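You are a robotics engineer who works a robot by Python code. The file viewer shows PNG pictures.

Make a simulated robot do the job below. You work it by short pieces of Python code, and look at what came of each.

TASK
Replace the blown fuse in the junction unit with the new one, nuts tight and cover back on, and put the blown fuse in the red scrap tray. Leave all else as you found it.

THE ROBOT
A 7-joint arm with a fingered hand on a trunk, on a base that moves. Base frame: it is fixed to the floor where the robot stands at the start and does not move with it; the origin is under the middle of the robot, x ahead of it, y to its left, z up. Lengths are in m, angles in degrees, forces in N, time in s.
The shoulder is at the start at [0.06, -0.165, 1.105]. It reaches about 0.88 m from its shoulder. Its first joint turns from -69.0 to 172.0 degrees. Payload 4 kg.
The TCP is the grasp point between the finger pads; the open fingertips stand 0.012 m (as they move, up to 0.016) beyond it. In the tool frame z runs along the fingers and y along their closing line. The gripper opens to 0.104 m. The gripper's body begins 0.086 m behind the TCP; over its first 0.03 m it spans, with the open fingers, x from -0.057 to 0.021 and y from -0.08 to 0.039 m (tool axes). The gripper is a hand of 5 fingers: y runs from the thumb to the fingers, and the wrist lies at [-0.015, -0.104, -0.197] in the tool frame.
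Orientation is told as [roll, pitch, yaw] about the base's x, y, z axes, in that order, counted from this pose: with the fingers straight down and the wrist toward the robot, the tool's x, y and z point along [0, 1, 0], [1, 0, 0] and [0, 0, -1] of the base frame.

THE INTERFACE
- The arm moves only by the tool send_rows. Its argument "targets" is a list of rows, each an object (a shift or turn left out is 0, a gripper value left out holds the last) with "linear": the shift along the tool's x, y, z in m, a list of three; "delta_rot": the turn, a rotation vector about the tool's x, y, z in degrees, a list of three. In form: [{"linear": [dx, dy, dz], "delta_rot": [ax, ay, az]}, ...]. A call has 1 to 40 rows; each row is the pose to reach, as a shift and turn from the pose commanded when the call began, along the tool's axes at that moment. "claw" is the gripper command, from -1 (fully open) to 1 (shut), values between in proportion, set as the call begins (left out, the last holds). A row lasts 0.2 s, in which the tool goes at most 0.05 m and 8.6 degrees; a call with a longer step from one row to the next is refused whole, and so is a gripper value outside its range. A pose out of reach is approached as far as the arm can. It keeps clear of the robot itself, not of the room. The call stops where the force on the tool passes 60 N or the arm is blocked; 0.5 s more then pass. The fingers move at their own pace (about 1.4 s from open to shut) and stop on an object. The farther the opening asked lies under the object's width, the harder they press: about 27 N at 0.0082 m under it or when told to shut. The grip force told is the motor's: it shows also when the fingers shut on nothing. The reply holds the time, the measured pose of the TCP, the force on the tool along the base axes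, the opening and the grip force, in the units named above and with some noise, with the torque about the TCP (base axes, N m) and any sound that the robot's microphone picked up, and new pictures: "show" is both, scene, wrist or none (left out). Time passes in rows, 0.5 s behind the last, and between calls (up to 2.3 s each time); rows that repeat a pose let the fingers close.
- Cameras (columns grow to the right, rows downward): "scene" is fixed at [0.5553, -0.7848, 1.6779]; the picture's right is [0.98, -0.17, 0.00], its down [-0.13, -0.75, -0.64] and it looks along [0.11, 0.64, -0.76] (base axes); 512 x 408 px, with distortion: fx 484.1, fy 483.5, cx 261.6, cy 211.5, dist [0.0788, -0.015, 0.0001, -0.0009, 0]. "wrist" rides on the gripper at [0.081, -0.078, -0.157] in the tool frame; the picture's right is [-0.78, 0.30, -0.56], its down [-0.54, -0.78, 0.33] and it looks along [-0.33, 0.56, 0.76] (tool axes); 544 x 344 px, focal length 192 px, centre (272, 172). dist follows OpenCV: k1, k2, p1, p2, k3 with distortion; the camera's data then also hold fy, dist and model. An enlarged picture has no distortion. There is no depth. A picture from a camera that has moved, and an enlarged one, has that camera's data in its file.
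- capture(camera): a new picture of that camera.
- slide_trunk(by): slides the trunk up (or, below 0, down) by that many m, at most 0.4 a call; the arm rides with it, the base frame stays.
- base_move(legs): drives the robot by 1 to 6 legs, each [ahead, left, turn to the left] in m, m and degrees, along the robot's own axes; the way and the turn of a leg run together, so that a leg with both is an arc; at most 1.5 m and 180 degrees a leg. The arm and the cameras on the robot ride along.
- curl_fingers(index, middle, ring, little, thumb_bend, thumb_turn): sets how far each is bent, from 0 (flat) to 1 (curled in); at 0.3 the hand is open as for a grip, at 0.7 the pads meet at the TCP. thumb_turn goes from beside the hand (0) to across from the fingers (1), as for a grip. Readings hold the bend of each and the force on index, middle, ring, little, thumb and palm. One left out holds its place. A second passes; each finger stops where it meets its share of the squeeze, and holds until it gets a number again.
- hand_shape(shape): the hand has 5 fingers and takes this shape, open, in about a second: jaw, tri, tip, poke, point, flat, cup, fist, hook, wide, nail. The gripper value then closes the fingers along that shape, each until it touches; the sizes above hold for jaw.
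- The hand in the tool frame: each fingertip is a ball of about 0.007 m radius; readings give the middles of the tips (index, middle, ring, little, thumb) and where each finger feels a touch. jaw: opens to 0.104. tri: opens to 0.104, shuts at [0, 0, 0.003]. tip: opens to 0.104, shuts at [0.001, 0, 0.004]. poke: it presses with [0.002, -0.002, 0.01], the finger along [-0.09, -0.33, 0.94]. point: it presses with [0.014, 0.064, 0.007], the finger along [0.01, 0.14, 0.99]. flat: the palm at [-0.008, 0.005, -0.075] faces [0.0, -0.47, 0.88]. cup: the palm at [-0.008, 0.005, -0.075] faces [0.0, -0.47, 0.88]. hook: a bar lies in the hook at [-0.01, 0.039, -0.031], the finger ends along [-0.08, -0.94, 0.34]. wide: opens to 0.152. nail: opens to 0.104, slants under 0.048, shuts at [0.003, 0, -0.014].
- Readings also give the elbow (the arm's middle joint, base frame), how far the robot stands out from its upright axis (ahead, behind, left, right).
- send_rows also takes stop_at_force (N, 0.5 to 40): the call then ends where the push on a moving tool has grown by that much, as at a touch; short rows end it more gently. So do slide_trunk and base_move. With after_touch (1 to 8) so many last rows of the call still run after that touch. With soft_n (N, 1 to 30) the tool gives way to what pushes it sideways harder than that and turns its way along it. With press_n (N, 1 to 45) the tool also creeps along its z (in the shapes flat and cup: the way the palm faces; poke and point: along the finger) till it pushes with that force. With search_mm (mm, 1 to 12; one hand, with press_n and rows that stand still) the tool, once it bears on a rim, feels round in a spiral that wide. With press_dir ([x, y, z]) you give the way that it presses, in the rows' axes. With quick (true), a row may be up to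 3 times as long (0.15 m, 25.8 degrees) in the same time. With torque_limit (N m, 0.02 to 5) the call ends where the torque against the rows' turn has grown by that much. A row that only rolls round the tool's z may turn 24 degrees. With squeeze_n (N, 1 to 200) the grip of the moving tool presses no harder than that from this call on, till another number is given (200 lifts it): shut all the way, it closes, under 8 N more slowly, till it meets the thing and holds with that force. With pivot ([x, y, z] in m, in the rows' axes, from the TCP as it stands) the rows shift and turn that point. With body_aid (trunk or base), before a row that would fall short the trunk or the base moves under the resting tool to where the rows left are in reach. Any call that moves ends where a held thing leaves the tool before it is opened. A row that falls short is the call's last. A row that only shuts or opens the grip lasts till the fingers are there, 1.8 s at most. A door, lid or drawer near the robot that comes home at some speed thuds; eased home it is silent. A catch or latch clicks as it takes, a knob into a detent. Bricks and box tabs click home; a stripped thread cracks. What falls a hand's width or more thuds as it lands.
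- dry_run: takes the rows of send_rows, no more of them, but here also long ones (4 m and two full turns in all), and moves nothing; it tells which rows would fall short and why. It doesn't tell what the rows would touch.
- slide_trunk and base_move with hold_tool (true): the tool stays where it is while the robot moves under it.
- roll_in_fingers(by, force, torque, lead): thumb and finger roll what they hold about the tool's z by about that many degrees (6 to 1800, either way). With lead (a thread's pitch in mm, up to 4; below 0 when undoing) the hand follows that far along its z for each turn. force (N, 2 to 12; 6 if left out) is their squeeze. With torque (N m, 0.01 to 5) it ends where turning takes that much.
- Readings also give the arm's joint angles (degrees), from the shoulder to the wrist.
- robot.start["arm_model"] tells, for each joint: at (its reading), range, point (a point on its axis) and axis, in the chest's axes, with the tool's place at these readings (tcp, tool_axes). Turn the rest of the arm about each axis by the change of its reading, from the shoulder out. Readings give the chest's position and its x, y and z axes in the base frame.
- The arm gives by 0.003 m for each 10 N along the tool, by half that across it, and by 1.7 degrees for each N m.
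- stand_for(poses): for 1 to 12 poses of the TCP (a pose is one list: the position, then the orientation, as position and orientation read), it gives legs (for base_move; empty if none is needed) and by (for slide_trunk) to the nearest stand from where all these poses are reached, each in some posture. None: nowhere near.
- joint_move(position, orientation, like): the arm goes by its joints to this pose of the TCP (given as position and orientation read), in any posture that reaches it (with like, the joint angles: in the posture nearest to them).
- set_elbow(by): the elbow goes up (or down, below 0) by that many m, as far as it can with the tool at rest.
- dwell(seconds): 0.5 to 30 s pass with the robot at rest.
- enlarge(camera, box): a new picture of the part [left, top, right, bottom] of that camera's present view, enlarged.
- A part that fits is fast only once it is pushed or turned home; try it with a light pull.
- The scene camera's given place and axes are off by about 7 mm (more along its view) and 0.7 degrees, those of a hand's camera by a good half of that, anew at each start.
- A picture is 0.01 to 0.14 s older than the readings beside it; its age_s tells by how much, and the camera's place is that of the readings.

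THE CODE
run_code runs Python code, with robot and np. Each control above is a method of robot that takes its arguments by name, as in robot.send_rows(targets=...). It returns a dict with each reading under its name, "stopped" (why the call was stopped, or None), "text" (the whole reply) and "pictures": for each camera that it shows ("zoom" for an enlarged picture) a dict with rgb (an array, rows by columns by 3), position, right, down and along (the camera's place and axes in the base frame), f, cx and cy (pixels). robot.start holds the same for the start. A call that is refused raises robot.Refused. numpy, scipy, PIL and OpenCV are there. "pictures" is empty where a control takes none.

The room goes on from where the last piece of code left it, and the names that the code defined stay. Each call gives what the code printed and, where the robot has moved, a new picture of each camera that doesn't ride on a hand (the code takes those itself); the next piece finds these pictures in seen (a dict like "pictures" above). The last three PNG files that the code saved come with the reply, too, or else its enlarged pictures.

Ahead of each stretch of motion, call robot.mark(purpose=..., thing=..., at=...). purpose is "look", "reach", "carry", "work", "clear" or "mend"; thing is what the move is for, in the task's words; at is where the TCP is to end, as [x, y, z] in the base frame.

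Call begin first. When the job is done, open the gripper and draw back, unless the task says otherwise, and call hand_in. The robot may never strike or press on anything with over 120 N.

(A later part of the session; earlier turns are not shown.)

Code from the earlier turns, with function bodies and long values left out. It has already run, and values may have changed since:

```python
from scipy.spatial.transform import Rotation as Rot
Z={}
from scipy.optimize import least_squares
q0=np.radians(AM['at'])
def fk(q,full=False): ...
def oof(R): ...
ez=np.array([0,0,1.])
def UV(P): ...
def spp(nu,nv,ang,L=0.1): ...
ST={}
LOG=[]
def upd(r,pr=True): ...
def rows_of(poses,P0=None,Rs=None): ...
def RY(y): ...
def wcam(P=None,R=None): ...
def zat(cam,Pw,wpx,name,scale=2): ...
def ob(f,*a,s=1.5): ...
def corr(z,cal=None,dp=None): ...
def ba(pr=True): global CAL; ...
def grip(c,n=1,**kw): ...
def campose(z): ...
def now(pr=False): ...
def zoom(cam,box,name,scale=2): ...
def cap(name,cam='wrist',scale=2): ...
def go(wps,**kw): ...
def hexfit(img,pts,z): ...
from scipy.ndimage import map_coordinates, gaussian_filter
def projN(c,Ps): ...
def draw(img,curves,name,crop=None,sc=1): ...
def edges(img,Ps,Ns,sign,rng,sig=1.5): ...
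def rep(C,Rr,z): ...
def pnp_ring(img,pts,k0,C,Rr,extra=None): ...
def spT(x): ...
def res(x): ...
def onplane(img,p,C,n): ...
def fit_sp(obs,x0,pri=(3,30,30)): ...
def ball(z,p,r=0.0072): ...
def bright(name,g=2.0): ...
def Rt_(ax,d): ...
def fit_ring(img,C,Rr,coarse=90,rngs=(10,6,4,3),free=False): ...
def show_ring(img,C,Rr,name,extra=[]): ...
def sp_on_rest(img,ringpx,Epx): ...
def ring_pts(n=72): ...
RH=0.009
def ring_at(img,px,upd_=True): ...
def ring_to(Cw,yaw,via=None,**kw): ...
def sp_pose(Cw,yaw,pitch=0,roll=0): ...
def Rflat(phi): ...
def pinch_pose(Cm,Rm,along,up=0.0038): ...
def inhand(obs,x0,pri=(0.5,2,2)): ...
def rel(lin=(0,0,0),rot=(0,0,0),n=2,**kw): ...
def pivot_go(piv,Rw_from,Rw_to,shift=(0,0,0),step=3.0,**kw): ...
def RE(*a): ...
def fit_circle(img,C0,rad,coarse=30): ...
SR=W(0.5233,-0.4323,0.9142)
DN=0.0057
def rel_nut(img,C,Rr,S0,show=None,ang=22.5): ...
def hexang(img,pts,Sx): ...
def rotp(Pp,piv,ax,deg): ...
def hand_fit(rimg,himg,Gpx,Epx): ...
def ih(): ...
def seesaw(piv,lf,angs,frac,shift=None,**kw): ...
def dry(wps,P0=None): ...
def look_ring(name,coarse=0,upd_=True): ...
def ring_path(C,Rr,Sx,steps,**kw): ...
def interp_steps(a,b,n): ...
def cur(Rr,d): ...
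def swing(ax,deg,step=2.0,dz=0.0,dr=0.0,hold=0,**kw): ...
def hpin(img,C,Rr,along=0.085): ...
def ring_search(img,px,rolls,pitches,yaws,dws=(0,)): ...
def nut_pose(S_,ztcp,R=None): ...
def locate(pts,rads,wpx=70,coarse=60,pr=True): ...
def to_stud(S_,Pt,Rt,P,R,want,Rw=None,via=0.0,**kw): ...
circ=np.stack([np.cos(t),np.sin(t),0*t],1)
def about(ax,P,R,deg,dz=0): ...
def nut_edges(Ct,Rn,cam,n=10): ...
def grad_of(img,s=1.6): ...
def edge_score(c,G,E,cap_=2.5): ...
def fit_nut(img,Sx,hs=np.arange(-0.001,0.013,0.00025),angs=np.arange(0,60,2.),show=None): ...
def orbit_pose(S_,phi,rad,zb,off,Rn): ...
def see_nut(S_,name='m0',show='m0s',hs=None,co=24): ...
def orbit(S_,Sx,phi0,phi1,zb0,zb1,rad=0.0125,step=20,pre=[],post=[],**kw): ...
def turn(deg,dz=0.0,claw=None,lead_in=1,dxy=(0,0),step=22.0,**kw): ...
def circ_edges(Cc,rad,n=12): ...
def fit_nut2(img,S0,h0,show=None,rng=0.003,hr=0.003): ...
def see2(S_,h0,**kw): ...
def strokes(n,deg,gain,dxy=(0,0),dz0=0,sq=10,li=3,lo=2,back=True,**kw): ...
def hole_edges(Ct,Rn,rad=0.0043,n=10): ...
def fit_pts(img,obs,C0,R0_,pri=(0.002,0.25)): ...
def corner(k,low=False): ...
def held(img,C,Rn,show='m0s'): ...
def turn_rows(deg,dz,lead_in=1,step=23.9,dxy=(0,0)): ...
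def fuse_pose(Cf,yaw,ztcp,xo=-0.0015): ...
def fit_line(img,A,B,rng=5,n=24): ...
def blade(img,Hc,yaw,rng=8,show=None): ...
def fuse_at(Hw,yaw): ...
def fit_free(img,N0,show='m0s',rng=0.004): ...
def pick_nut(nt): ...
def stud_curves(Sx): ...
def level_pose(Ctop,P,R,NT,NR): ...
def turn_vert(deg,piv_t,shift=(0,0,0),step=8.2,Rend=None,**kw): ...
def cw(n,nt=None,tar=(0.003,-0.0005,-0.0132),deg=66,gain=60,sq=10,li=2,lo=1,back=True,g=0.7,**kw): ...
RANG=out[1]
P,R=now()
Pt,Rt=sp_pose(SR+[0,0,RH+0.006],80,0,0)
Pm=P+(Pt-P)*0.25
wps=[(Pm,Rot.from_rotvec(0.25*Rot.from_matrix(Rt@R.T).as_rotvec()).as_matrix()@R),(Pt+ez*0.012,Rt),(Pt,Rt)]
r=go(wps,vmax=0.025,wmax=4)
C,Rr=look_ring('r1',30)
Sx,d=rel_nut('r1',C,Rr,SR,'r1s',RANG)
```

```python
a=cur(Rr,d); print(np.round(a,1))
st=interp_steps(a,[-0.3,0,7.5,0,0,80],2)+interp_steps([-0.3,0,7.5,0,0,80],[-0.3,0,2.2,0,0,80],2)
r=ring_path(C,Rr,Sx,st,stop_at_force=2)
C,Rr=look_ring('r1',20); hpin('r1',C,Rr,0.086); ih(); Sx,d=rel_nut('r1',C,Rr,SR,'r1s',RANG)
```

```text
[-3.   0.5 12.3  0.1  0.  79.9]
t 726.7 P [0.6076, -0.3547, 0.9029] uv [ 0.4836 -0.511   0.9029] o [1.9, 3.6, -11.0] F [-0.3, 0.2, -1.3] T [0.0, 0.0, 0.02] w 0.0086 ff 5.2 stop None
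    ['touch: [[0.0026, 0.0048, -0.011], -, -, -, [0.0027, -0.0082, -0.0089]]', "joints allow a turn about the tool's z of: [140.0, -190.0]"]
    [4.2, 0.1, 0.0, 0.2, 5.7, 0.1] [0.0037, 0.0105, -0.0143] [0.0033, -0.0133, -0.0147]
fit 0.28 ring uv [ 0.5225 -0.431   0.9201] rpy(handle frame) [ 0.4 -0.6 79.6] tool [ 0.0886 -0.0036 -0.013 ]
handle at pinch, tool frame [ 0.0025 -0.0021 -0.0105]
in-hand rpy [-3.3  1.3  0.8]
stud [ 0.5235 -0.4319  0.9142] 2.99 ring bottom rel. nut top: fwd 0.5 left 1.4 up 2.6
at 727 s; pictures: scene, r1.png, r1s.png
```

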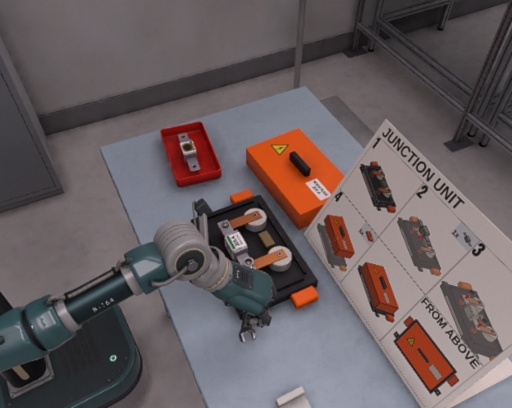

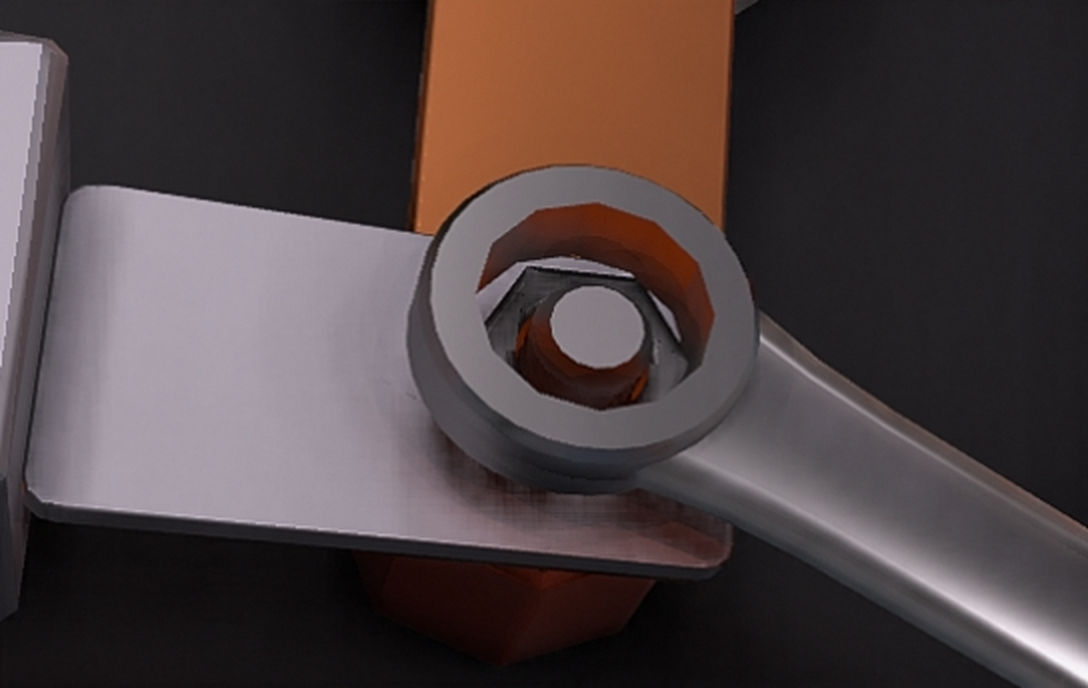

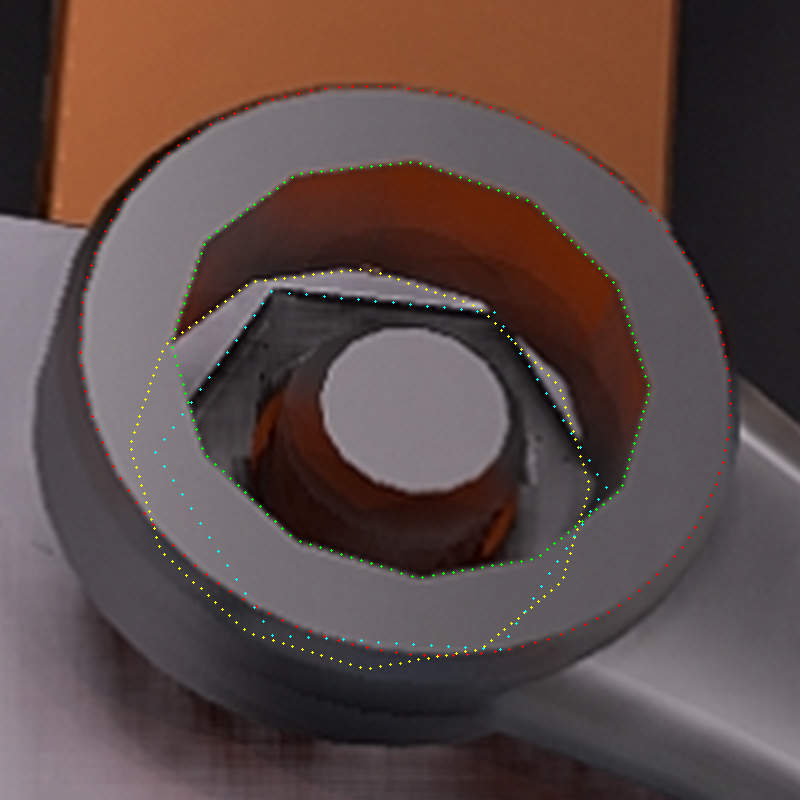

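```python
a=cur(Rr,d); print(np.round(a,1))
st=interp_steps(a,[0,0,0.9,0,-2,80],3)
r=ring_path(C,Rr,Sx,st,stop_at_force=2)
C,Rr=look_ring('r1',20); hpin('r1',C,Rr,0.086); ih(); Sx,d=rel_nut('r1',C,Rr,SR,'r1s',RANG)
```

```text
[ 0.5  1.4  2.6  0.4 -0.6 79.6]
t 727.6 P [0.611, -0.3543, 0.8997] uv [ 0.487  -0.5115  0.8997] o [3.1, 3.5, -10.9] F [0.0, -1.0, -0.1] T [0.0, -0.03, 0.04] w 0.0086 ff 5.1 stop None
    ['touch: [[0.0027, 0.0054, -0.0106], -, -, -, [0.002, -0.0078, -0.0092]]', "joints allow a turn about the tool's z of: [140.0, -190.0]"]
    [4.4, 0.0, 0.0, 0.1, 6.0, 0.0] [0.0037, 0.0105, -0.0143] [0.0033, -0.0133, -0.0147]
fit 0.23 ring uv [ 0.5246 -0.4334  0.9184] rpy(handle frame) [-0.8 -2.7 80.3] tool [ 0.0885 -0.0034 -0.0149]
handle at pinch, tool frame [ 0.0025 -0.0009 -0.0112]
in-hand rpy [-4.4  0.5  1.4]
stud [ 0.523  -0.4322  0.9142] 2.96 ring bottom rel. nut top: fwd 0.0 left -2.1 up 0.9
at 728 s; pictures: scene, r1.png, r1s.png
```

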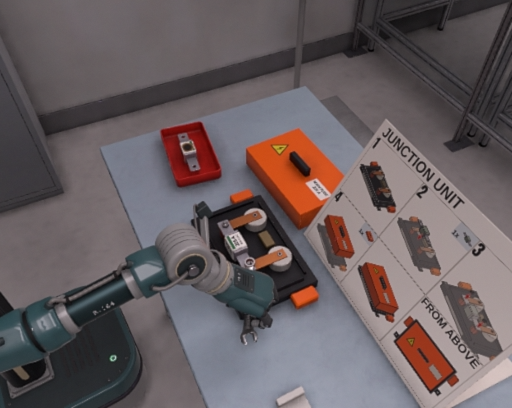

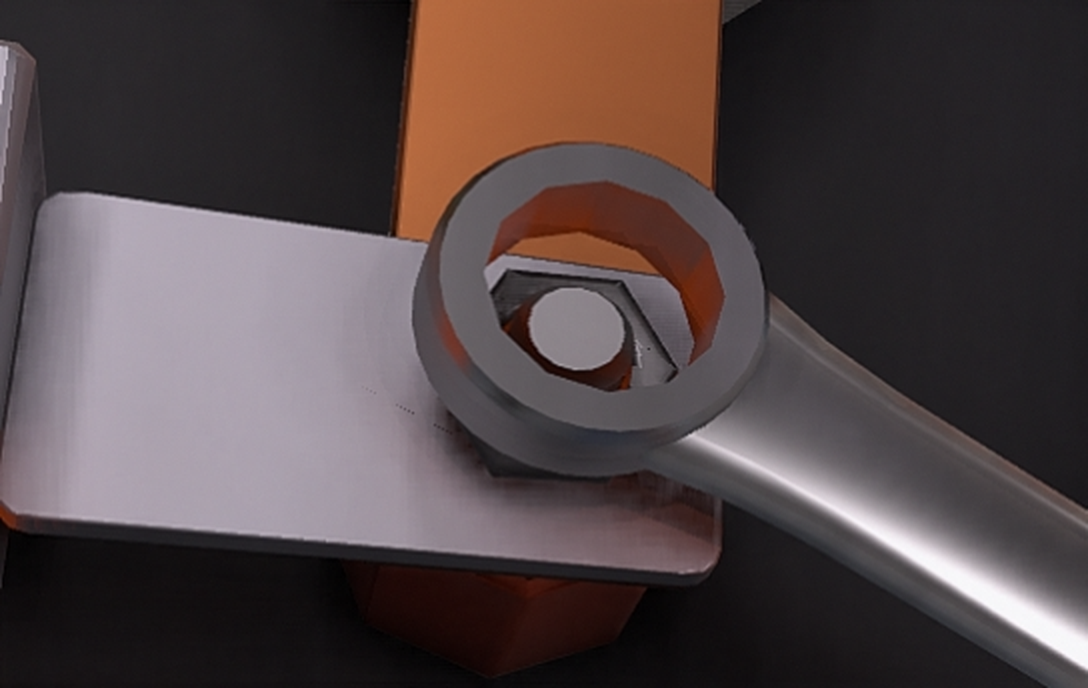

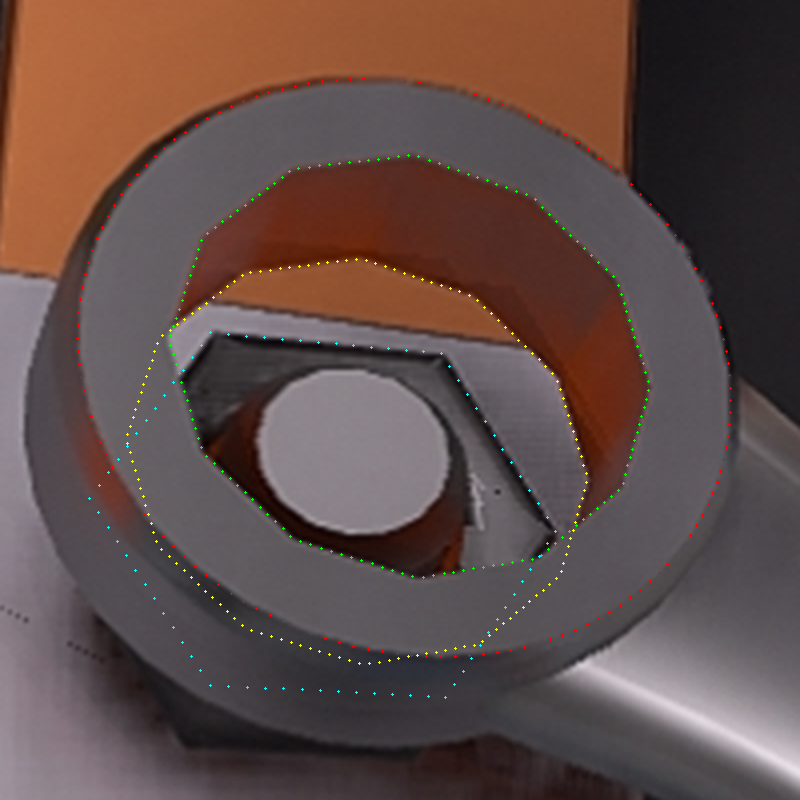

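```python
a=cur(Rr,d); print(np.round(a,1))
st=interp_steps(a,[0,-0.2,-0.6,a[3],-3,80.2],4)
r=ring_path(C,Rr,Sx,st,stop_at_force=2.5)
C,Rr=look_ring('r1',20); hpin('r1',C,Rr,0.086); ih(); Sx,d=rel_nut('r1',C,Rr,SR,'r1s',RANG)
```

```text
[ 0.  -2.1  0.9 -0.8 -2.7 80.3]
t 728.8 P [0.6112, -0.3526, 0.8957] uv [ 0.4877 -0.51    0.8957] o [3.7, 3.7, -10.8] F [0.8, 0.4, -0.6] T [0.01, -0.01, 0.01] w 0.0086 ff 5.2 stop None
    ['touch: [[0.003, 0.0052, -0.0107], -, -, -, [0.0026, -0.0087, -0.0095]]', "joints allow a turn about the tool's z of: [140.0, -190.0]"]
    [4.5, 0.0, 0.1, 0.1, 6.3, 0.1] [0.0037, 0.0105, -0.0143] [0.0033, -0.0133, -0.0147]
fit 0.22 ring uv [ 0.524  -0.4327  0.9189] rpy(handle frame) [-1.  -4.2 80.3] tool [ 0.0885 -0.0034 -0.0163]
handle at pinch, tool frame [ 0.0026 -0.0008 -0.0111]
in-hand rpy [-4.7 -0.5  1.5]
stud [ 0.5231 -0.4325  0.9142] 2.97 ring bottom rel. nut top: fwd 0.9 left -1.0 up 1.4
at 729 s; pictures: scene, r1.png, r1s.png
```

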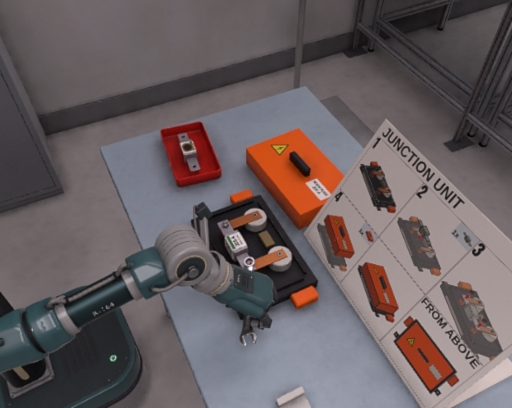

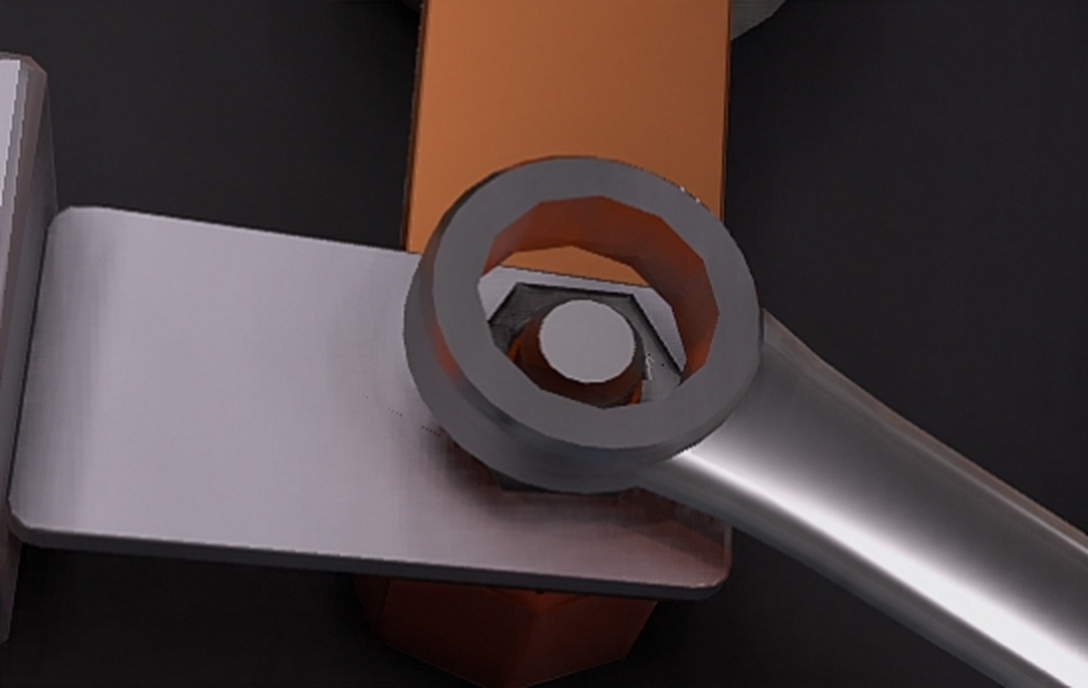

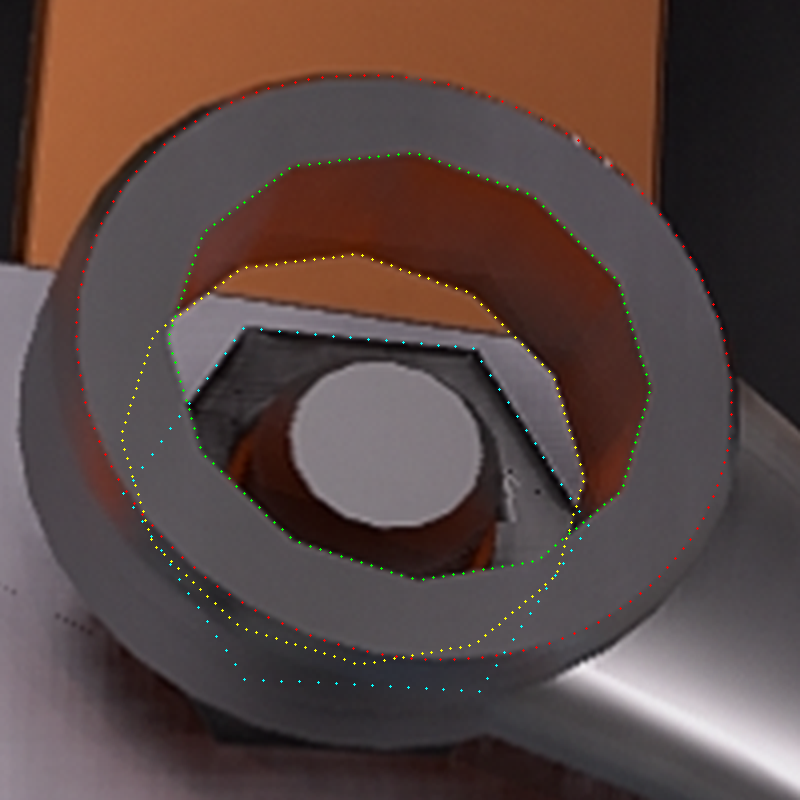

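```python
a=cur(Rr,d); print(np.round(a,1))
st=interp_steps(a,[0,0.4,a[2]-0.5,a[3],a[4],80.2],3)
r=ring_path(C,Rr,Sx,st,stop_at_force=2.5)
C,Rr=look_ring('r1',20); hpin('r1',C,Rr,0.086); ih(); Sx,d=rel_nut('r1',C,Rr,SR,'r1s',RANG)
```

```text
[ 0.9 -1.   1.4 -1.  -4.2 80.3]
t 729.8 P [0.6074, -0.3531, 0.8964] uv [ 0.4839 -0.5094  0.8964] o [3.7, 3.7, -10.8] F [0.1, -0.6, -1.0] T [-0.02, 0.01, -0.02] w 0.0085 ff 5.7 stop None
    ['touch: [[0.0027, 0.0056, -0.012], -, -, -, [0.0023, -0.008, -0.0091]]', "joints allow a turn about the tool's z of: [70.0, -190.0]"]
    [4.5, 0.0, 0.0, 0.0, 6.4, 0.1] [0.0037, 0.0105, -0.0143] [0.0033, -0.0133, -0.0147]
fit 0.22 ring uv [ 0.5208 -0.4311  0.9206] rpy(handle frame) [-0.5 -4.6 80. ] tool [ 0.0885 -0.0034 -0.017 ]
handle at pinch, tool frame [ 0.0026 -0.001  -0.0114]
in-hand rpy [-4.2 -0.7  1.4]
stud [ 0.5234 -0.4313  0.9142] 3.0 ring bottom rel. nut top: fwd -0.2 left 2.4 up 3.1
at 730 s; pictures: scene, r1.png, r1s.png
```

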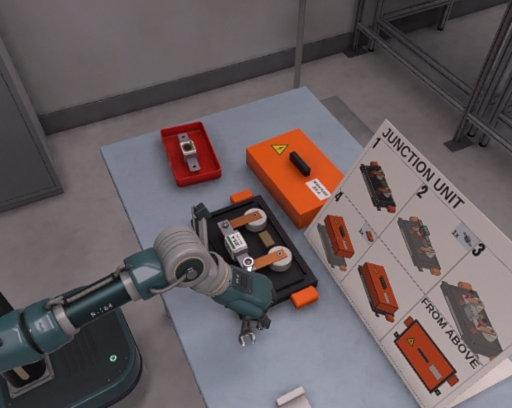

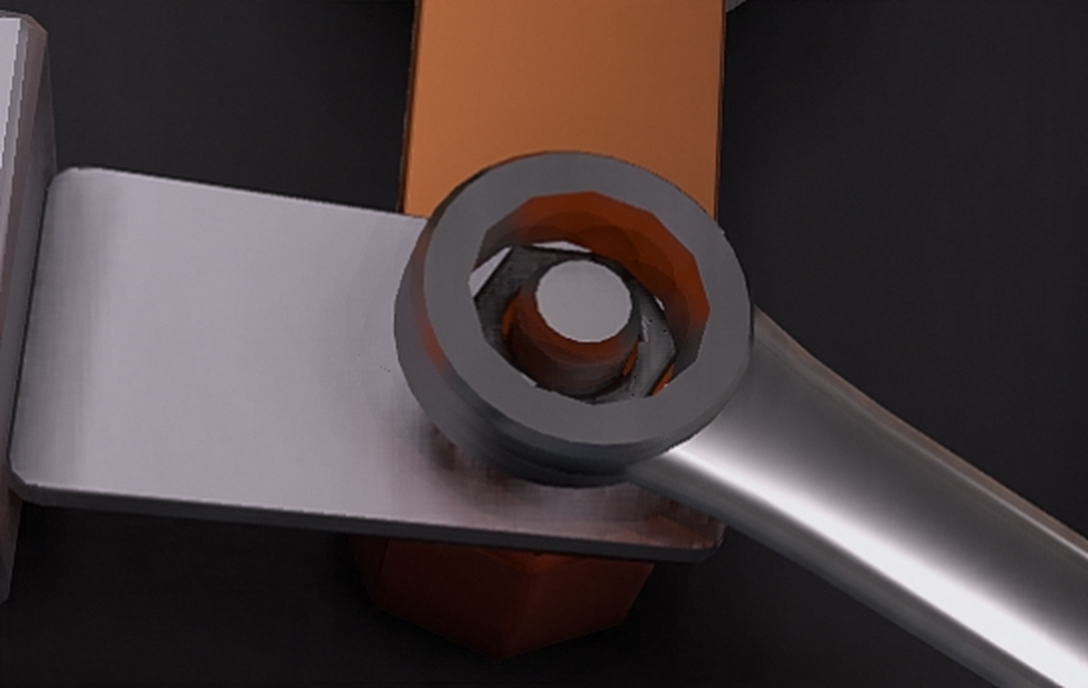

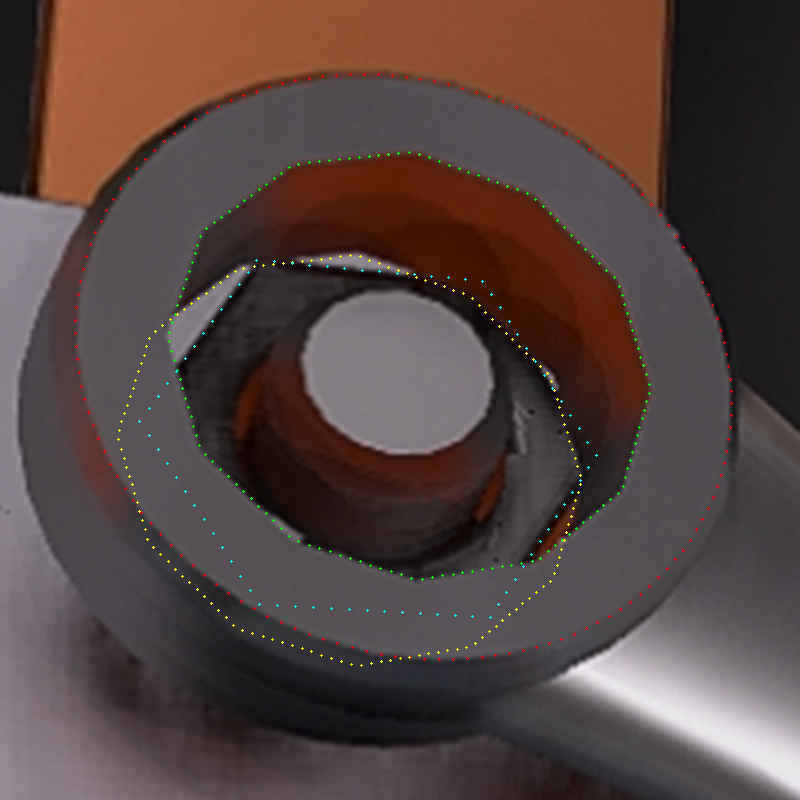

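```python
a=cur(Rr,d); print(np.round(a,1))
b=[-1.3,0.5,0.6,0,-8,80]; c_=[0.7,0.5,-0.8,0,-7.5,80]
st=interp_steps(a,b,4)+interp_steps(b,c_,3)
r=ring_path(C,Rr,Sx,st,stop_at_force=3)
C,Rr=look_ring('r1',20); hpin('r1',C,Rr,0.086); ih(); Sx,d=rel_nut('r1',C,Rr,SR,'r1s',RANG)
```

```text
[-0.2  2.4  3.1 -0.5 -4.6 80. ]
t 731.6 P [0.6108, -0.3535, 0.8879] uv [ 0.487  -0.5107  0.8879] o [6.5, 4.1, -10.6] F [-0.1, -0.6, 0.3] T [0.06, -0.02, 0.02] w 0.0086 ff 6.8 stop None
    ['touch: [[0.0022, 0.0047, -0.0114], -, -, -, [0.0006, -0.0077, -0.0088]]', "joints allow a turn about the tool's z of: [140.0, -190.0]"]
    [5.1, 0.0, 0.0, 0.0, 9.5, 0.1] [0.0037, 0.0105, -0.0143] [0.0033, -0.0133, -0.0147]
fit 0.22 ring uv [ 0.5209 -0.4333  0.9195] rpy(handle frame) [ -1.5 -10.2  81.6] tool [ 0.0879 -0.0055 -0.0213]
handle at pinch, tool frame [ 0.0025 -0.0004 -0.0115]
in-hand rpy [-5.3 -3.5  3.1]
stud [ 0.5227 -0.4318  0.9142] 2.99 ring bottom rel. nut top: fwd -0.5 left 0.8 up 2.2
at 732 s; pictures: scene, r1.png, r1s.png
```

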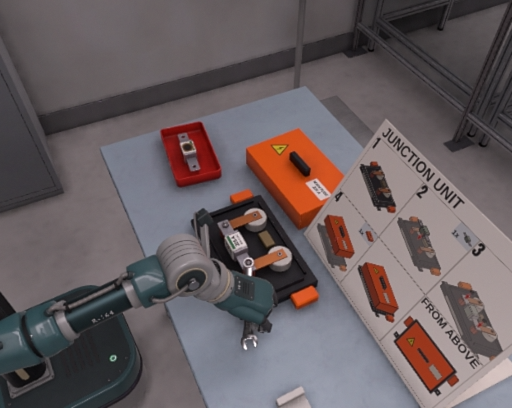

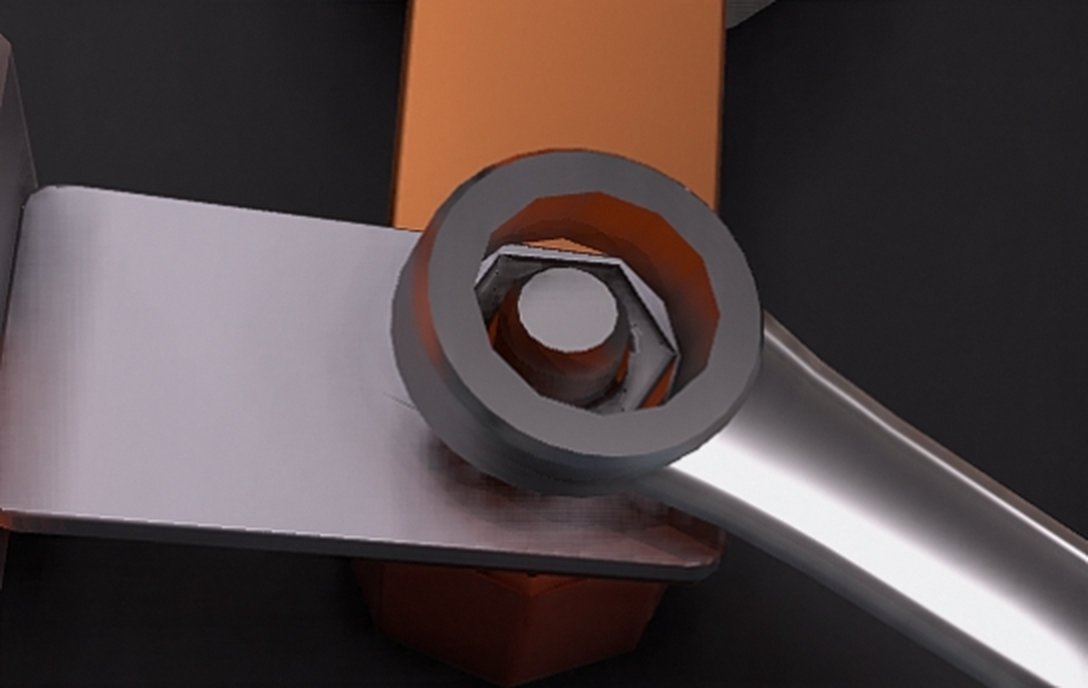

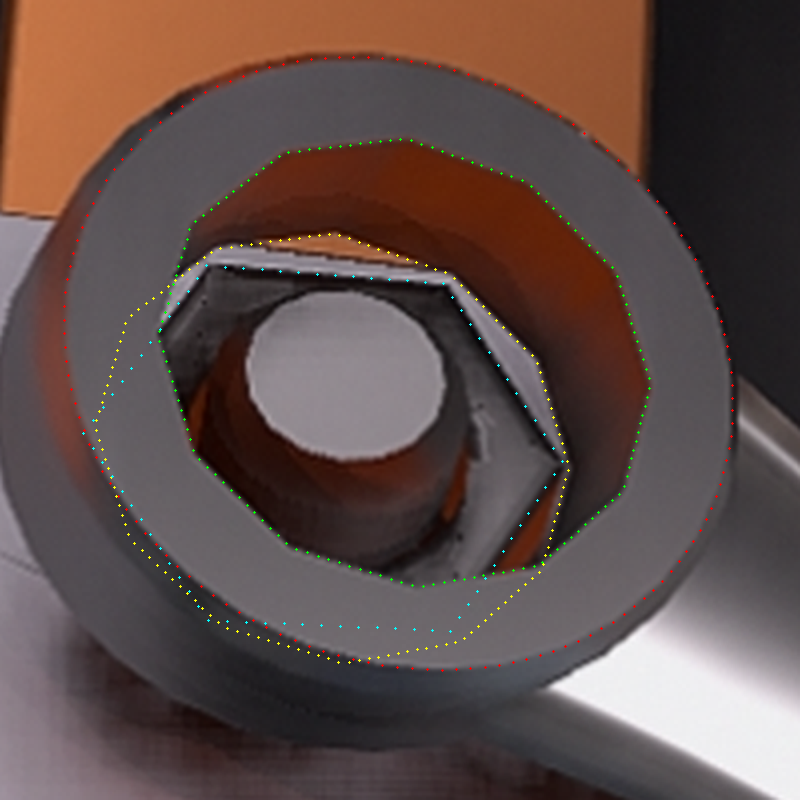

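```python
a=cur(Rr,d); print(np.round(a,1))
b=[a[0]+0.6,a[1]+0.8,a[2]-4.5,-0.5,-1.5,81]
st=interp_steps(a,b,6)
r=ring_path(C,Rr,Sx,st,stop_at_force=3)
C,Rr=look_ring('r1',20); hpin('r1',C,Rr,0.086); ih(); Sx,d=rel_nut('r1',C,Rr,SR,'r1s',RANG)
```

```text
[ -0.5   0.8   2.2  -1.5 -10.2  81.6]
t 733.2 P [0.6077, -0.3535, 0.8967] uv [ 0.4841 -0.5099  0.8967] o [-2.2, 4.5, -11.6] F [0.4, -1.0, -0.1] T [0.03, 0.02, 0.0] w 0.0085 ff 8.2 stop None
    ['touch: [[0.0014, 0.0047, -0.011], -, -, -, [0.0011, -0.0087, -0.0084]]', "joints allow a turn about the tool's z of: [130.0, -200.0]"]
    [4.9, 0.0, 0.0, 0.0, 10.1, 0.0] [0.0037, 0.0105, -0.0143] [0.0033, -0.0133, -0.0147]
fit 0.27 ring uv [ 0.5215 -0.4303  0.9198] rpy(handle frame) [-0.8 -4.1 80.6] tool [ 0.0873 -0.0061 -0.0258]
handle at pinch, tool frame [ 0.0024 -0.0015 -0.012 ]
in-hand rpy [-5.5 -6.2  2.8]
stud [ 0.5237 -0.4315  0.9142] 2.98 ring bottom rel. nut top: fwd 0.8 left 2.4 up 2.3
at 733 s; pictures: scene, r1.png, r1s.png
```

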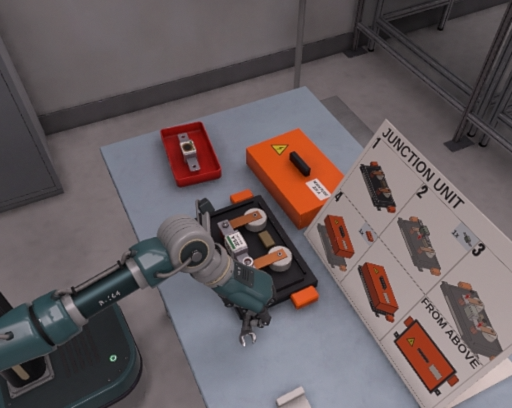

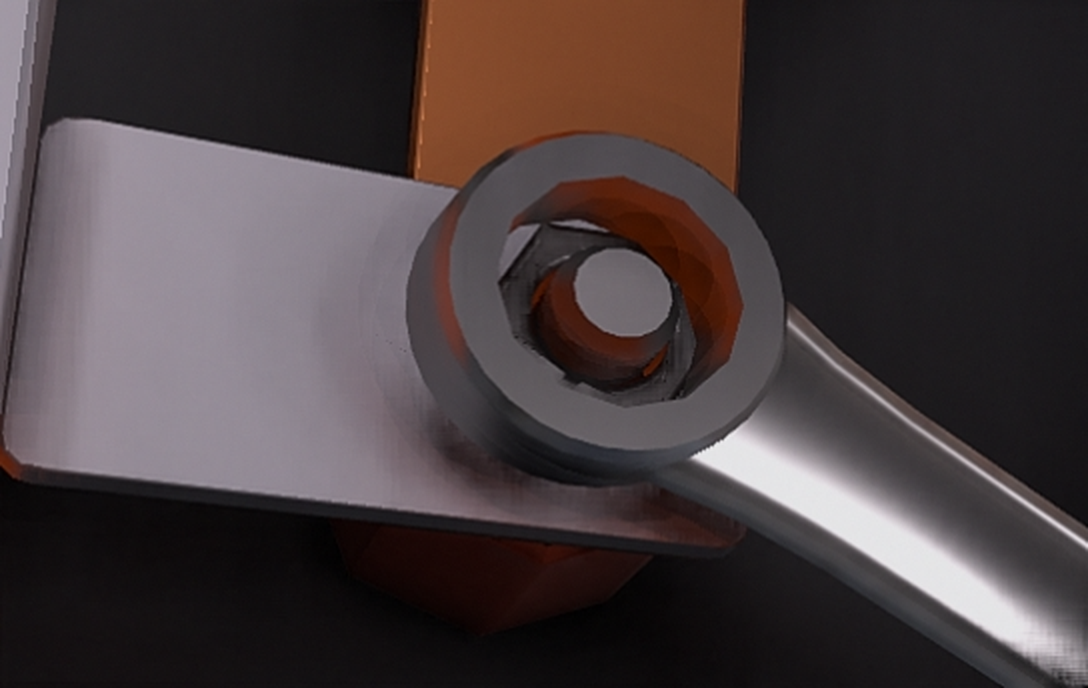

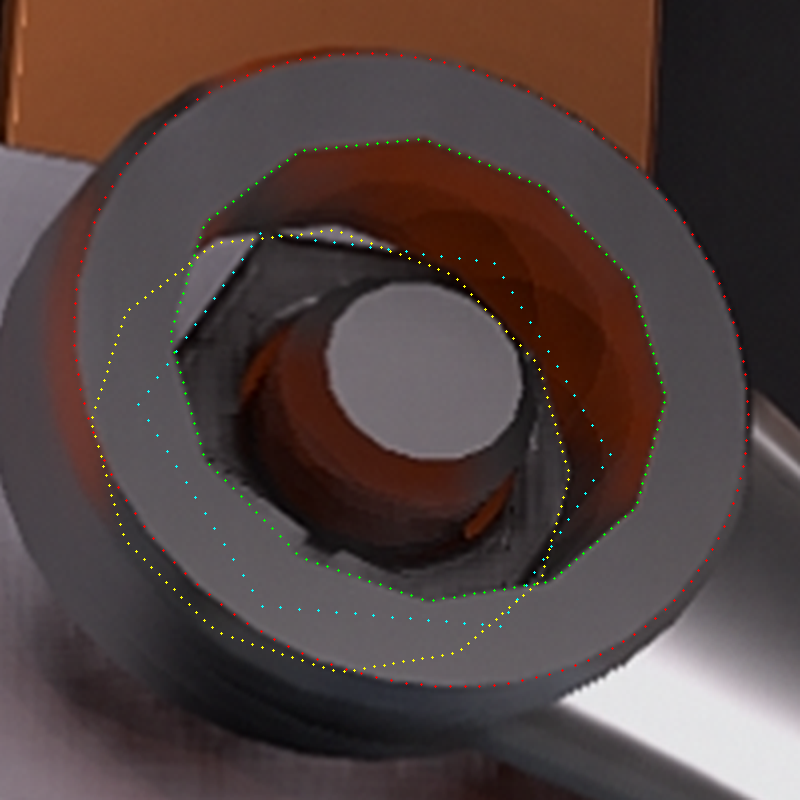

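```python
for l in LOG[-8:]: print(l['clock'],l['position'],l['orientation'],l['joint angles'],l['chest position'],l['robot x, y, heading'],l['elbow'],l['trunk travel left (down, up)'])
print(robot.start['arm_model'])
for k in range(4):
    P,R=now(); print(P,oof(R).round(2))
```

```text
722.0 [0.6731, -0.5651, 0.8718] [-0.2, 0.1, 15.4] [-1.1, 63.0, 23.5, 48.1, 83.1, -60.8, -50.6] [0.0695, -0.0278, 1.2487] [0.0668, -0.0252, 19.9] [0.2963, -0.4392, 1.1002] [-0.743, 0.167]
725.4 [0.6091, -0.3577, 0.9133] [1.8, 4.3, -11.0] [-27.1, 55.3, 31.2, 110.2, 44.7, -70.6, 33.3] [0.0683, -0.0279, 1.2481] [0.0668, -0.0252, 19.9] [0.2089, -0.45, 1.0788] [-0.743, 0.167]
726.7 [0.6076, -0.3547, 0.9029] [1.9, 3.6, -11.0] [-26.8, 54.5, 29.6, 110.0, 43.2, -69.2, 33.7] [0.0682, -0.0279, 1.2481] [0.0668, -0.0252, 19.9] [0.2102, -0.452, 1.0717] [-0.743, 0.167]
727.6 [0.611, -0.3543, 0.8997] [3.1, 3.5, -10.9] [-26.7, 53.8, 29.7, 108.9, 44.1, -67.7, 32.8] [0.0682, -0.0279, 1.2481] [0.0668, -0.0252, 19.9] [0.208, -0.4436, 1.0693] [-0.743, 0.167]
728.8 [0.6112, -0.3526, 0.8957] [3.7, 3.7, -10.8] [-26.7, 53.5, 29.7, 108.8, 44.4, -67.4, 32.6] [0.0682, -0.0278, 1.2481] [0.0668, -0.0252, 19.9] [0.207, -0.4446, 1.0677] [-0.743, 0.167]
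729.8 [0.6074, -0.3531, 0.8964] [3.7, 3.7, -10.8] [-27.3, 53.1, 30.3, 109.2, 44.3, -67.4, 32.5] [0.0682, -0.0278, 1.2481] [0.0668, -0.0252, 19.9] [0.2047, -0.4432, 1.0673] [-0.743, 0.167]
731.6 [0.6108, -0.3535, 0.8879] [6.5, 4.1, -10.6] [-26.7, 52.2, 30.0, 107.0, 46.8, -65.3, 30.7] [0.0681, -0.0281, 1.2481] [0.0668, -0.0252, 19.9] [0.2037, -0.4418, 1.0616] [-0.743, 0.167]
733.2 [0.6077, -0.3535, 0.8967] [-2.2, 4.5, -11.6] [-25.2, 55.9, 25.8, 110.2, 39.3, -71.5, 36.1] [0.0682, -0.0279, 1.2481] [0.0668, -0.0252, 19.9] [0.2183, -0.4501, 1.0763] [-0.743, 0.167]
{'at': [118.77, 2.46, -74.71, 108.14, 86.53, -106.63, 104.07], 'range': [[-66.0, 170.0], [-23.0, 147.0], [-147.0, 147.0], [2.0, 144.0], [-164.0, 164.0], [-115.0, 115.0], [-172.0, 172.0]], 'point': [[0.0575, -0.0943, 0.0001], [0.0575, -0.1643, 0.0001], [0.1468, -0.1687, 0.0494], [0.3531, -0.1596, 0.1693], [0.3324, -0.0593, 0.189], [0.2543, 0.143, 0.208], [0.2876, 0.143, 0.1642]], 'axis': [[0.0, -1.0, 0.0006], [0.4832, -0.0005, -0.8755], [0.8747, -0.0427, 0.4828], [-0.476, -0.263, 0.8392], [-0.359, 0.9292, 0.0876], [0.7726, 0.2432, 0.5865], [0.6045, 0.0006, -0.7966]], 'slides': [False, False, False, False, False, False, False], 'tcp': [0.3594, 0.1581, 0.0112], 'tool_axes': [[-0.0005, 1.0, 0.0004], [1.0, 0.0005, 0.0034], [0.0034, 0.0004, -1.0]]}
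[ 0.6074 -0.3539  0.897 ] [ -2.31   4.57 -11.85]
[ 0.6074 -0.3539  0.897 ] [ -2.31   4.57 -11.85]
[ 0.6074 -0.3539  0.897 ] [ -2.31   4.57 -11.85]
[ 0.6074 -0.3539  0.897 ] [ -2.31   4.57 -11.85]
at 733 s; pictures: none, as the robot has not moved
```

```python
def scene_ring(C,Rr,Sx,name='s0'):
    zat('scene',Sx,36,name); o,i_,N=ring_pts(72)
    draw(name,[(C+o@Rr.T,'red'),(C+i_@Rr.T,'lime'),(Sx+0.003*circ,'cyan')],name+'s')
scene_ring(C,Rr,Sx)
```

```text
at 733 s; pictures: s0.png, s0s.png
```

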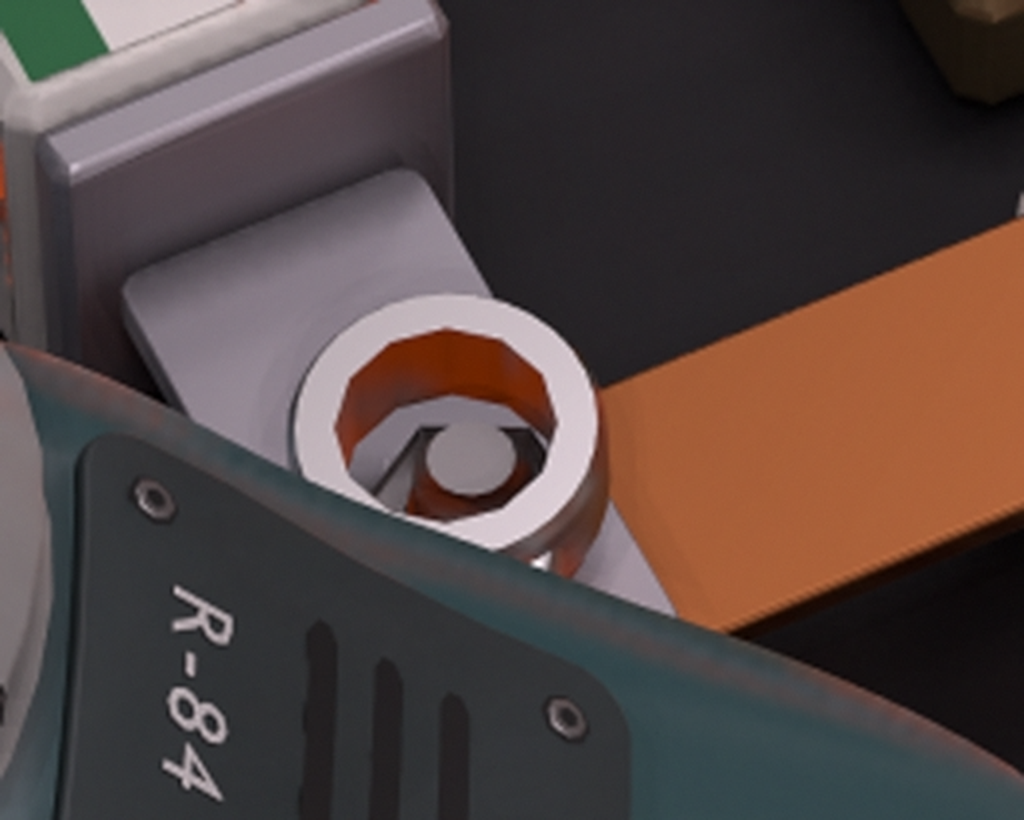

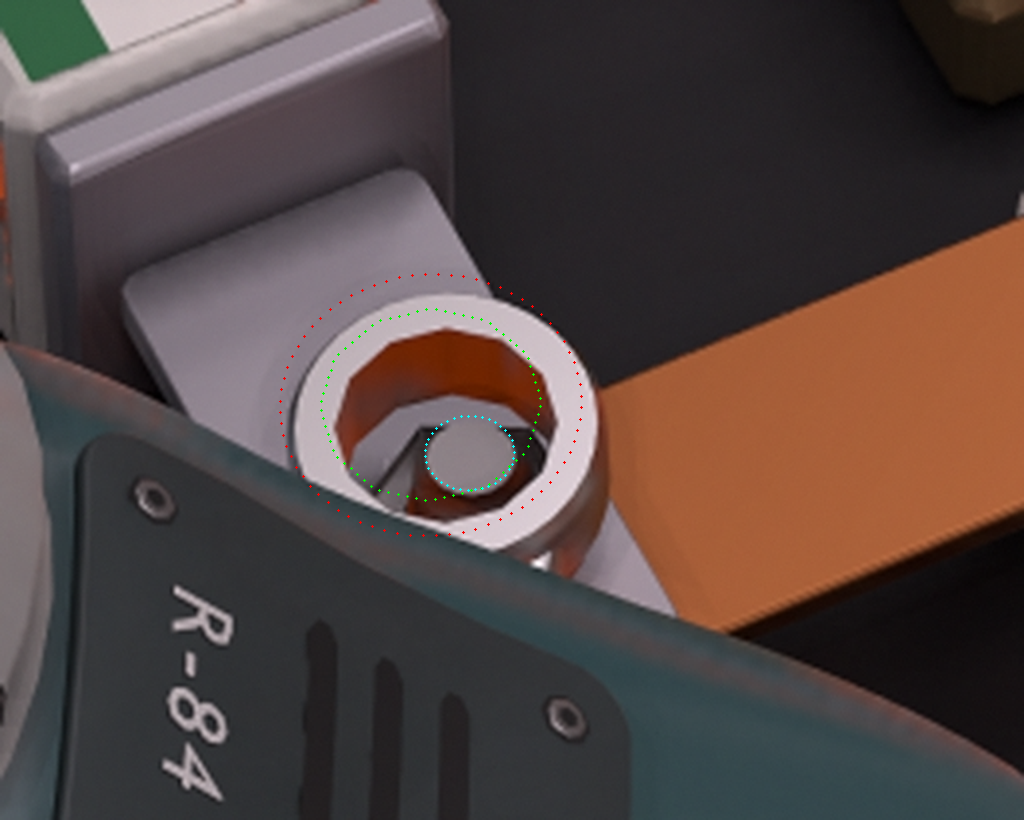

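```python
def shift_fit(img,Ps,Ns,rngs=(30,12,6,4),coarse=0):
    c=corr(Z[img]); w=(Ps.mean(0)-c['position'])@c['along']; sh=np.zeros(3)
    if coarse:
        g=gaussian_filter(Z[img]['rgb'].astype(float).mean(2),2.0); p1=projN(c,Ps+Ns*0.0003); p2=projN(c,Ps-Ns*0.0003)
        val=lambda p,s: map_coordinates(g,[p[:,1]+s[1]-.5,p[:,0]+s[0]-.5],order=1,mode='nearest')
        s=max([(x,y) for x in range(-coarse,coarse+1,2) for y in range(-coarse,coarse+1,2)],key=lambda s:np.minimum(np.abs(val(p1,s)-val(p2,s)),40).mean())
        sh=(c['right']*s[0]+c['down']*s[1])*w/c['f']
    for rng in rngs:
        e,n,st=edges(img,Ps+sh,Ns,0,rng,1.5); ok=st>max(1.5,0.3*np.percentile(st,70))
        f=least_squares(lambda x:((projN(c,Ps[ok]+sh+c['right']*x[0]+c['down']*x[1])-e[ok])*n[ok]).sum(1),np.zeros(2),x_scale=1e-4,loss='cauchy',f_scale=1.0)
        sh=sh+c['right']*f.x[0]+c['down']*f.x[1]
    return sh,np.median(np.abs(f.fun))
def stereo(C,Rr,Sx,show=True):
    zat('scene',Sx,36,'s0'); c=corr(Z['s0']); o,i_,N=ring_pts(72); No=o/np.linalg.norm(o,axis=1)[:,None]
    sr,e1=shift_fit('s0',C+np.r_[o,i_]@Rr.T,np.r_[No,N]@Rr.T,(6,4,3),44)
    ss,e2=shift_fit('s0',Sx+0.003*circ,circ,(5,3),16)
    dv=C-corr(Z['r1'])['position']; dv/=np.linalg.norm(dv); al=C-c['position']; al/=np.linalg.norm(al); Pm=np.eye(3)-np.outer(al,al)
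    t=(Pm@dv)@(Pm@(sr-ss))/np.linalg.norm(Pm@dv)**2; resid=Pm@(sr-ss-t*dv); C2=C+t*dv+0.5*resid
    d=C2+Rr@[0,0,-RH]-Sx+[0,0,DN]; a=cur(Rr,d)
    print('stereo: fwd %.1f left %.1f up %.1f rpy %.1f %.1f %.1f'%tuple(a),'| depth %.1f resid %.1f fits %.1f %.1f'%(t*1e3,np.linalg.norm(resid)*1e3,e1,e2))
    if show: draw('s0',[(C+sr+o@Rr.T,'red'),(C+sr+i_@Rr.T,'lime'),(Sx+ss+0.003*circ,'cyan')],'s0s')
    return C2,d
C2,d2=stereo(C,Rr,Sx)
```

```text
stereo: fwd 0.8 left 1.5 up 0.4 rpy -0.8 -4.1 80.6 | depth 2.1 resid 0.1 fits 0.7 0.3
at 733 s; pictures: s0.png, s0s.png
```

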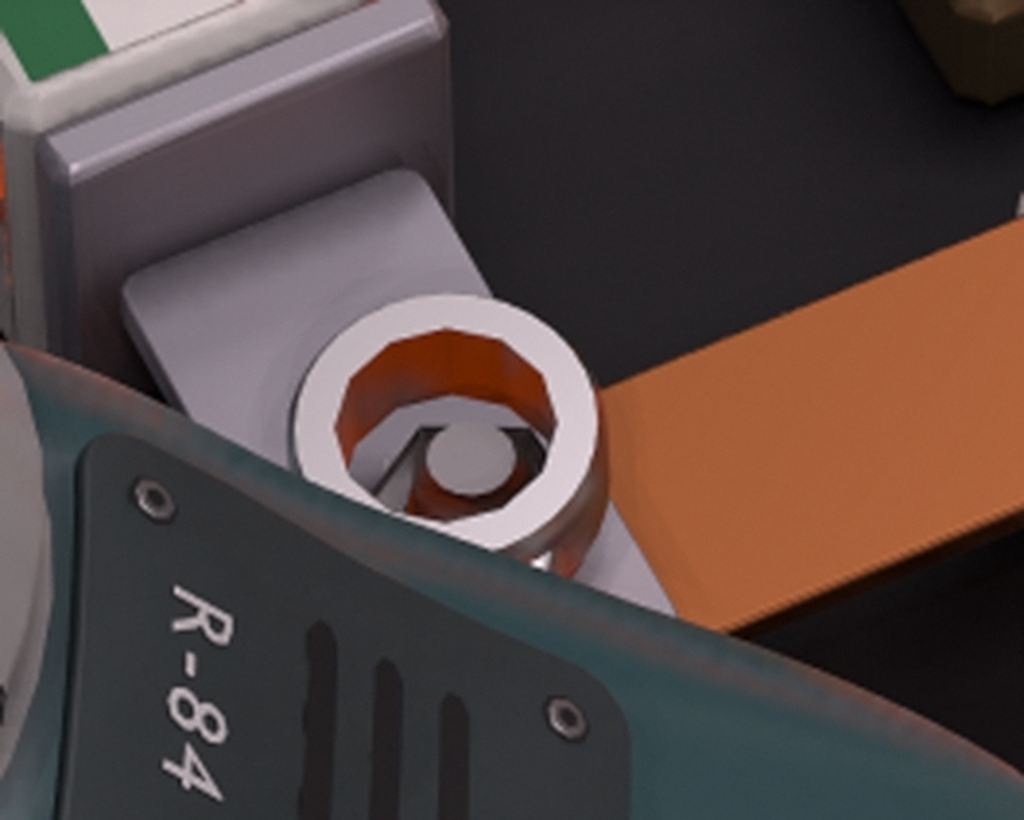

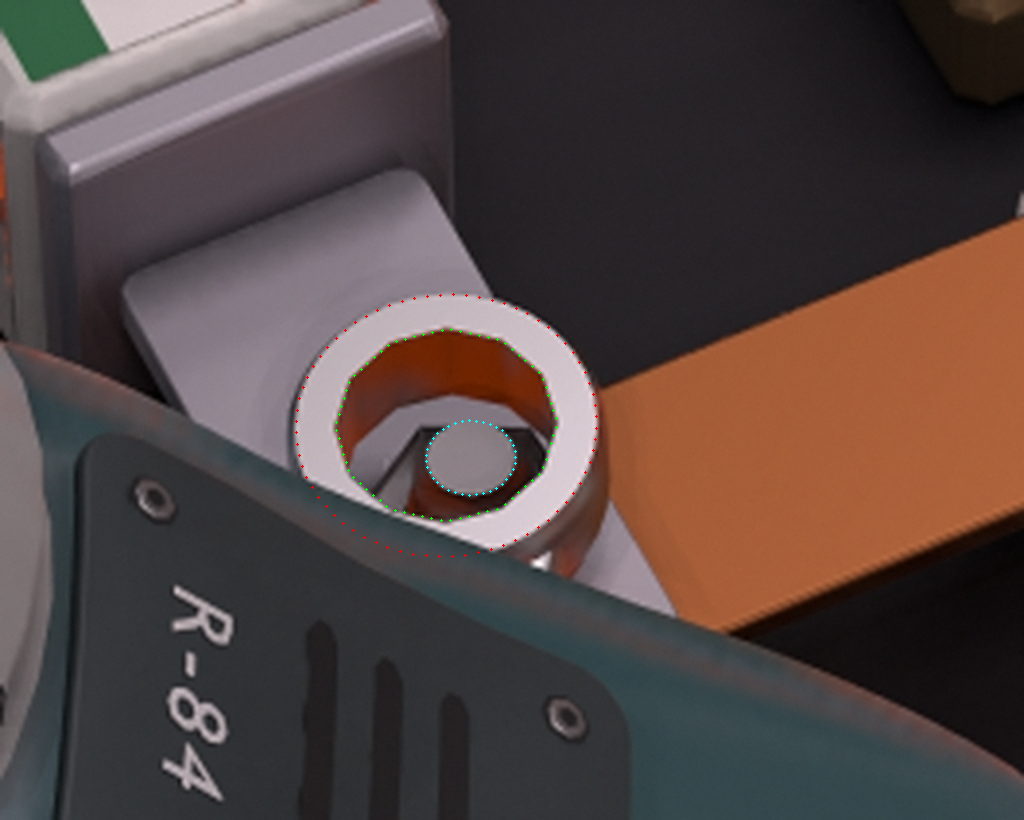

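```python
def ring_jac(Cb,yaw):
    r=ST['r']; q=np.array(r['joint angles']); A=np.array(r['chest axes']).T; cp=np.array(r['chest position'])
    p,Rq,pts,axs=fk(np.radians(q),True) if abs(q0[0])<7 else fk(q,True)
    P,R=now(); pw=cp+A@p; off=P-pw
    pts=cp+pts@A.T+off; axs=axs@A.T
    a=np.radians(yaw); B=np.array([[np.cos(a),np.sin(a),0],[-np.sin(a),np.cos(a),0],[0,0,1]])
    J=np.array([B@np.cross(axs[i],Cb-pts[i])*np.radians(1)*1e3 for i in range(7)]).T
    return J,pts,axs,off
Cb=C2+Rr@[0,0,-RH]
J,pts,axs,off=ring_jac(Cb,80); print(off); print(J.round(2))
print(np.linalg.solve(J[:,4:],[-0.9,-1.5,-0.8]))
```

```text
[ 0.0019  0.0008 -0.0001]
[[ 2.91 -1.28 -2.84  6.    3.    2.14  0.51]
 [-5.12 -2.86 -4.71  2.42  2.03 -2.16 -1.54]
 [ 6.65  3.93  6.53  3.87  0.52  2.02  0.95]]
[ -2342.2321   6038.7774 -11581.0656]
at 733 s; pictures: none, as the robot has not moved
```

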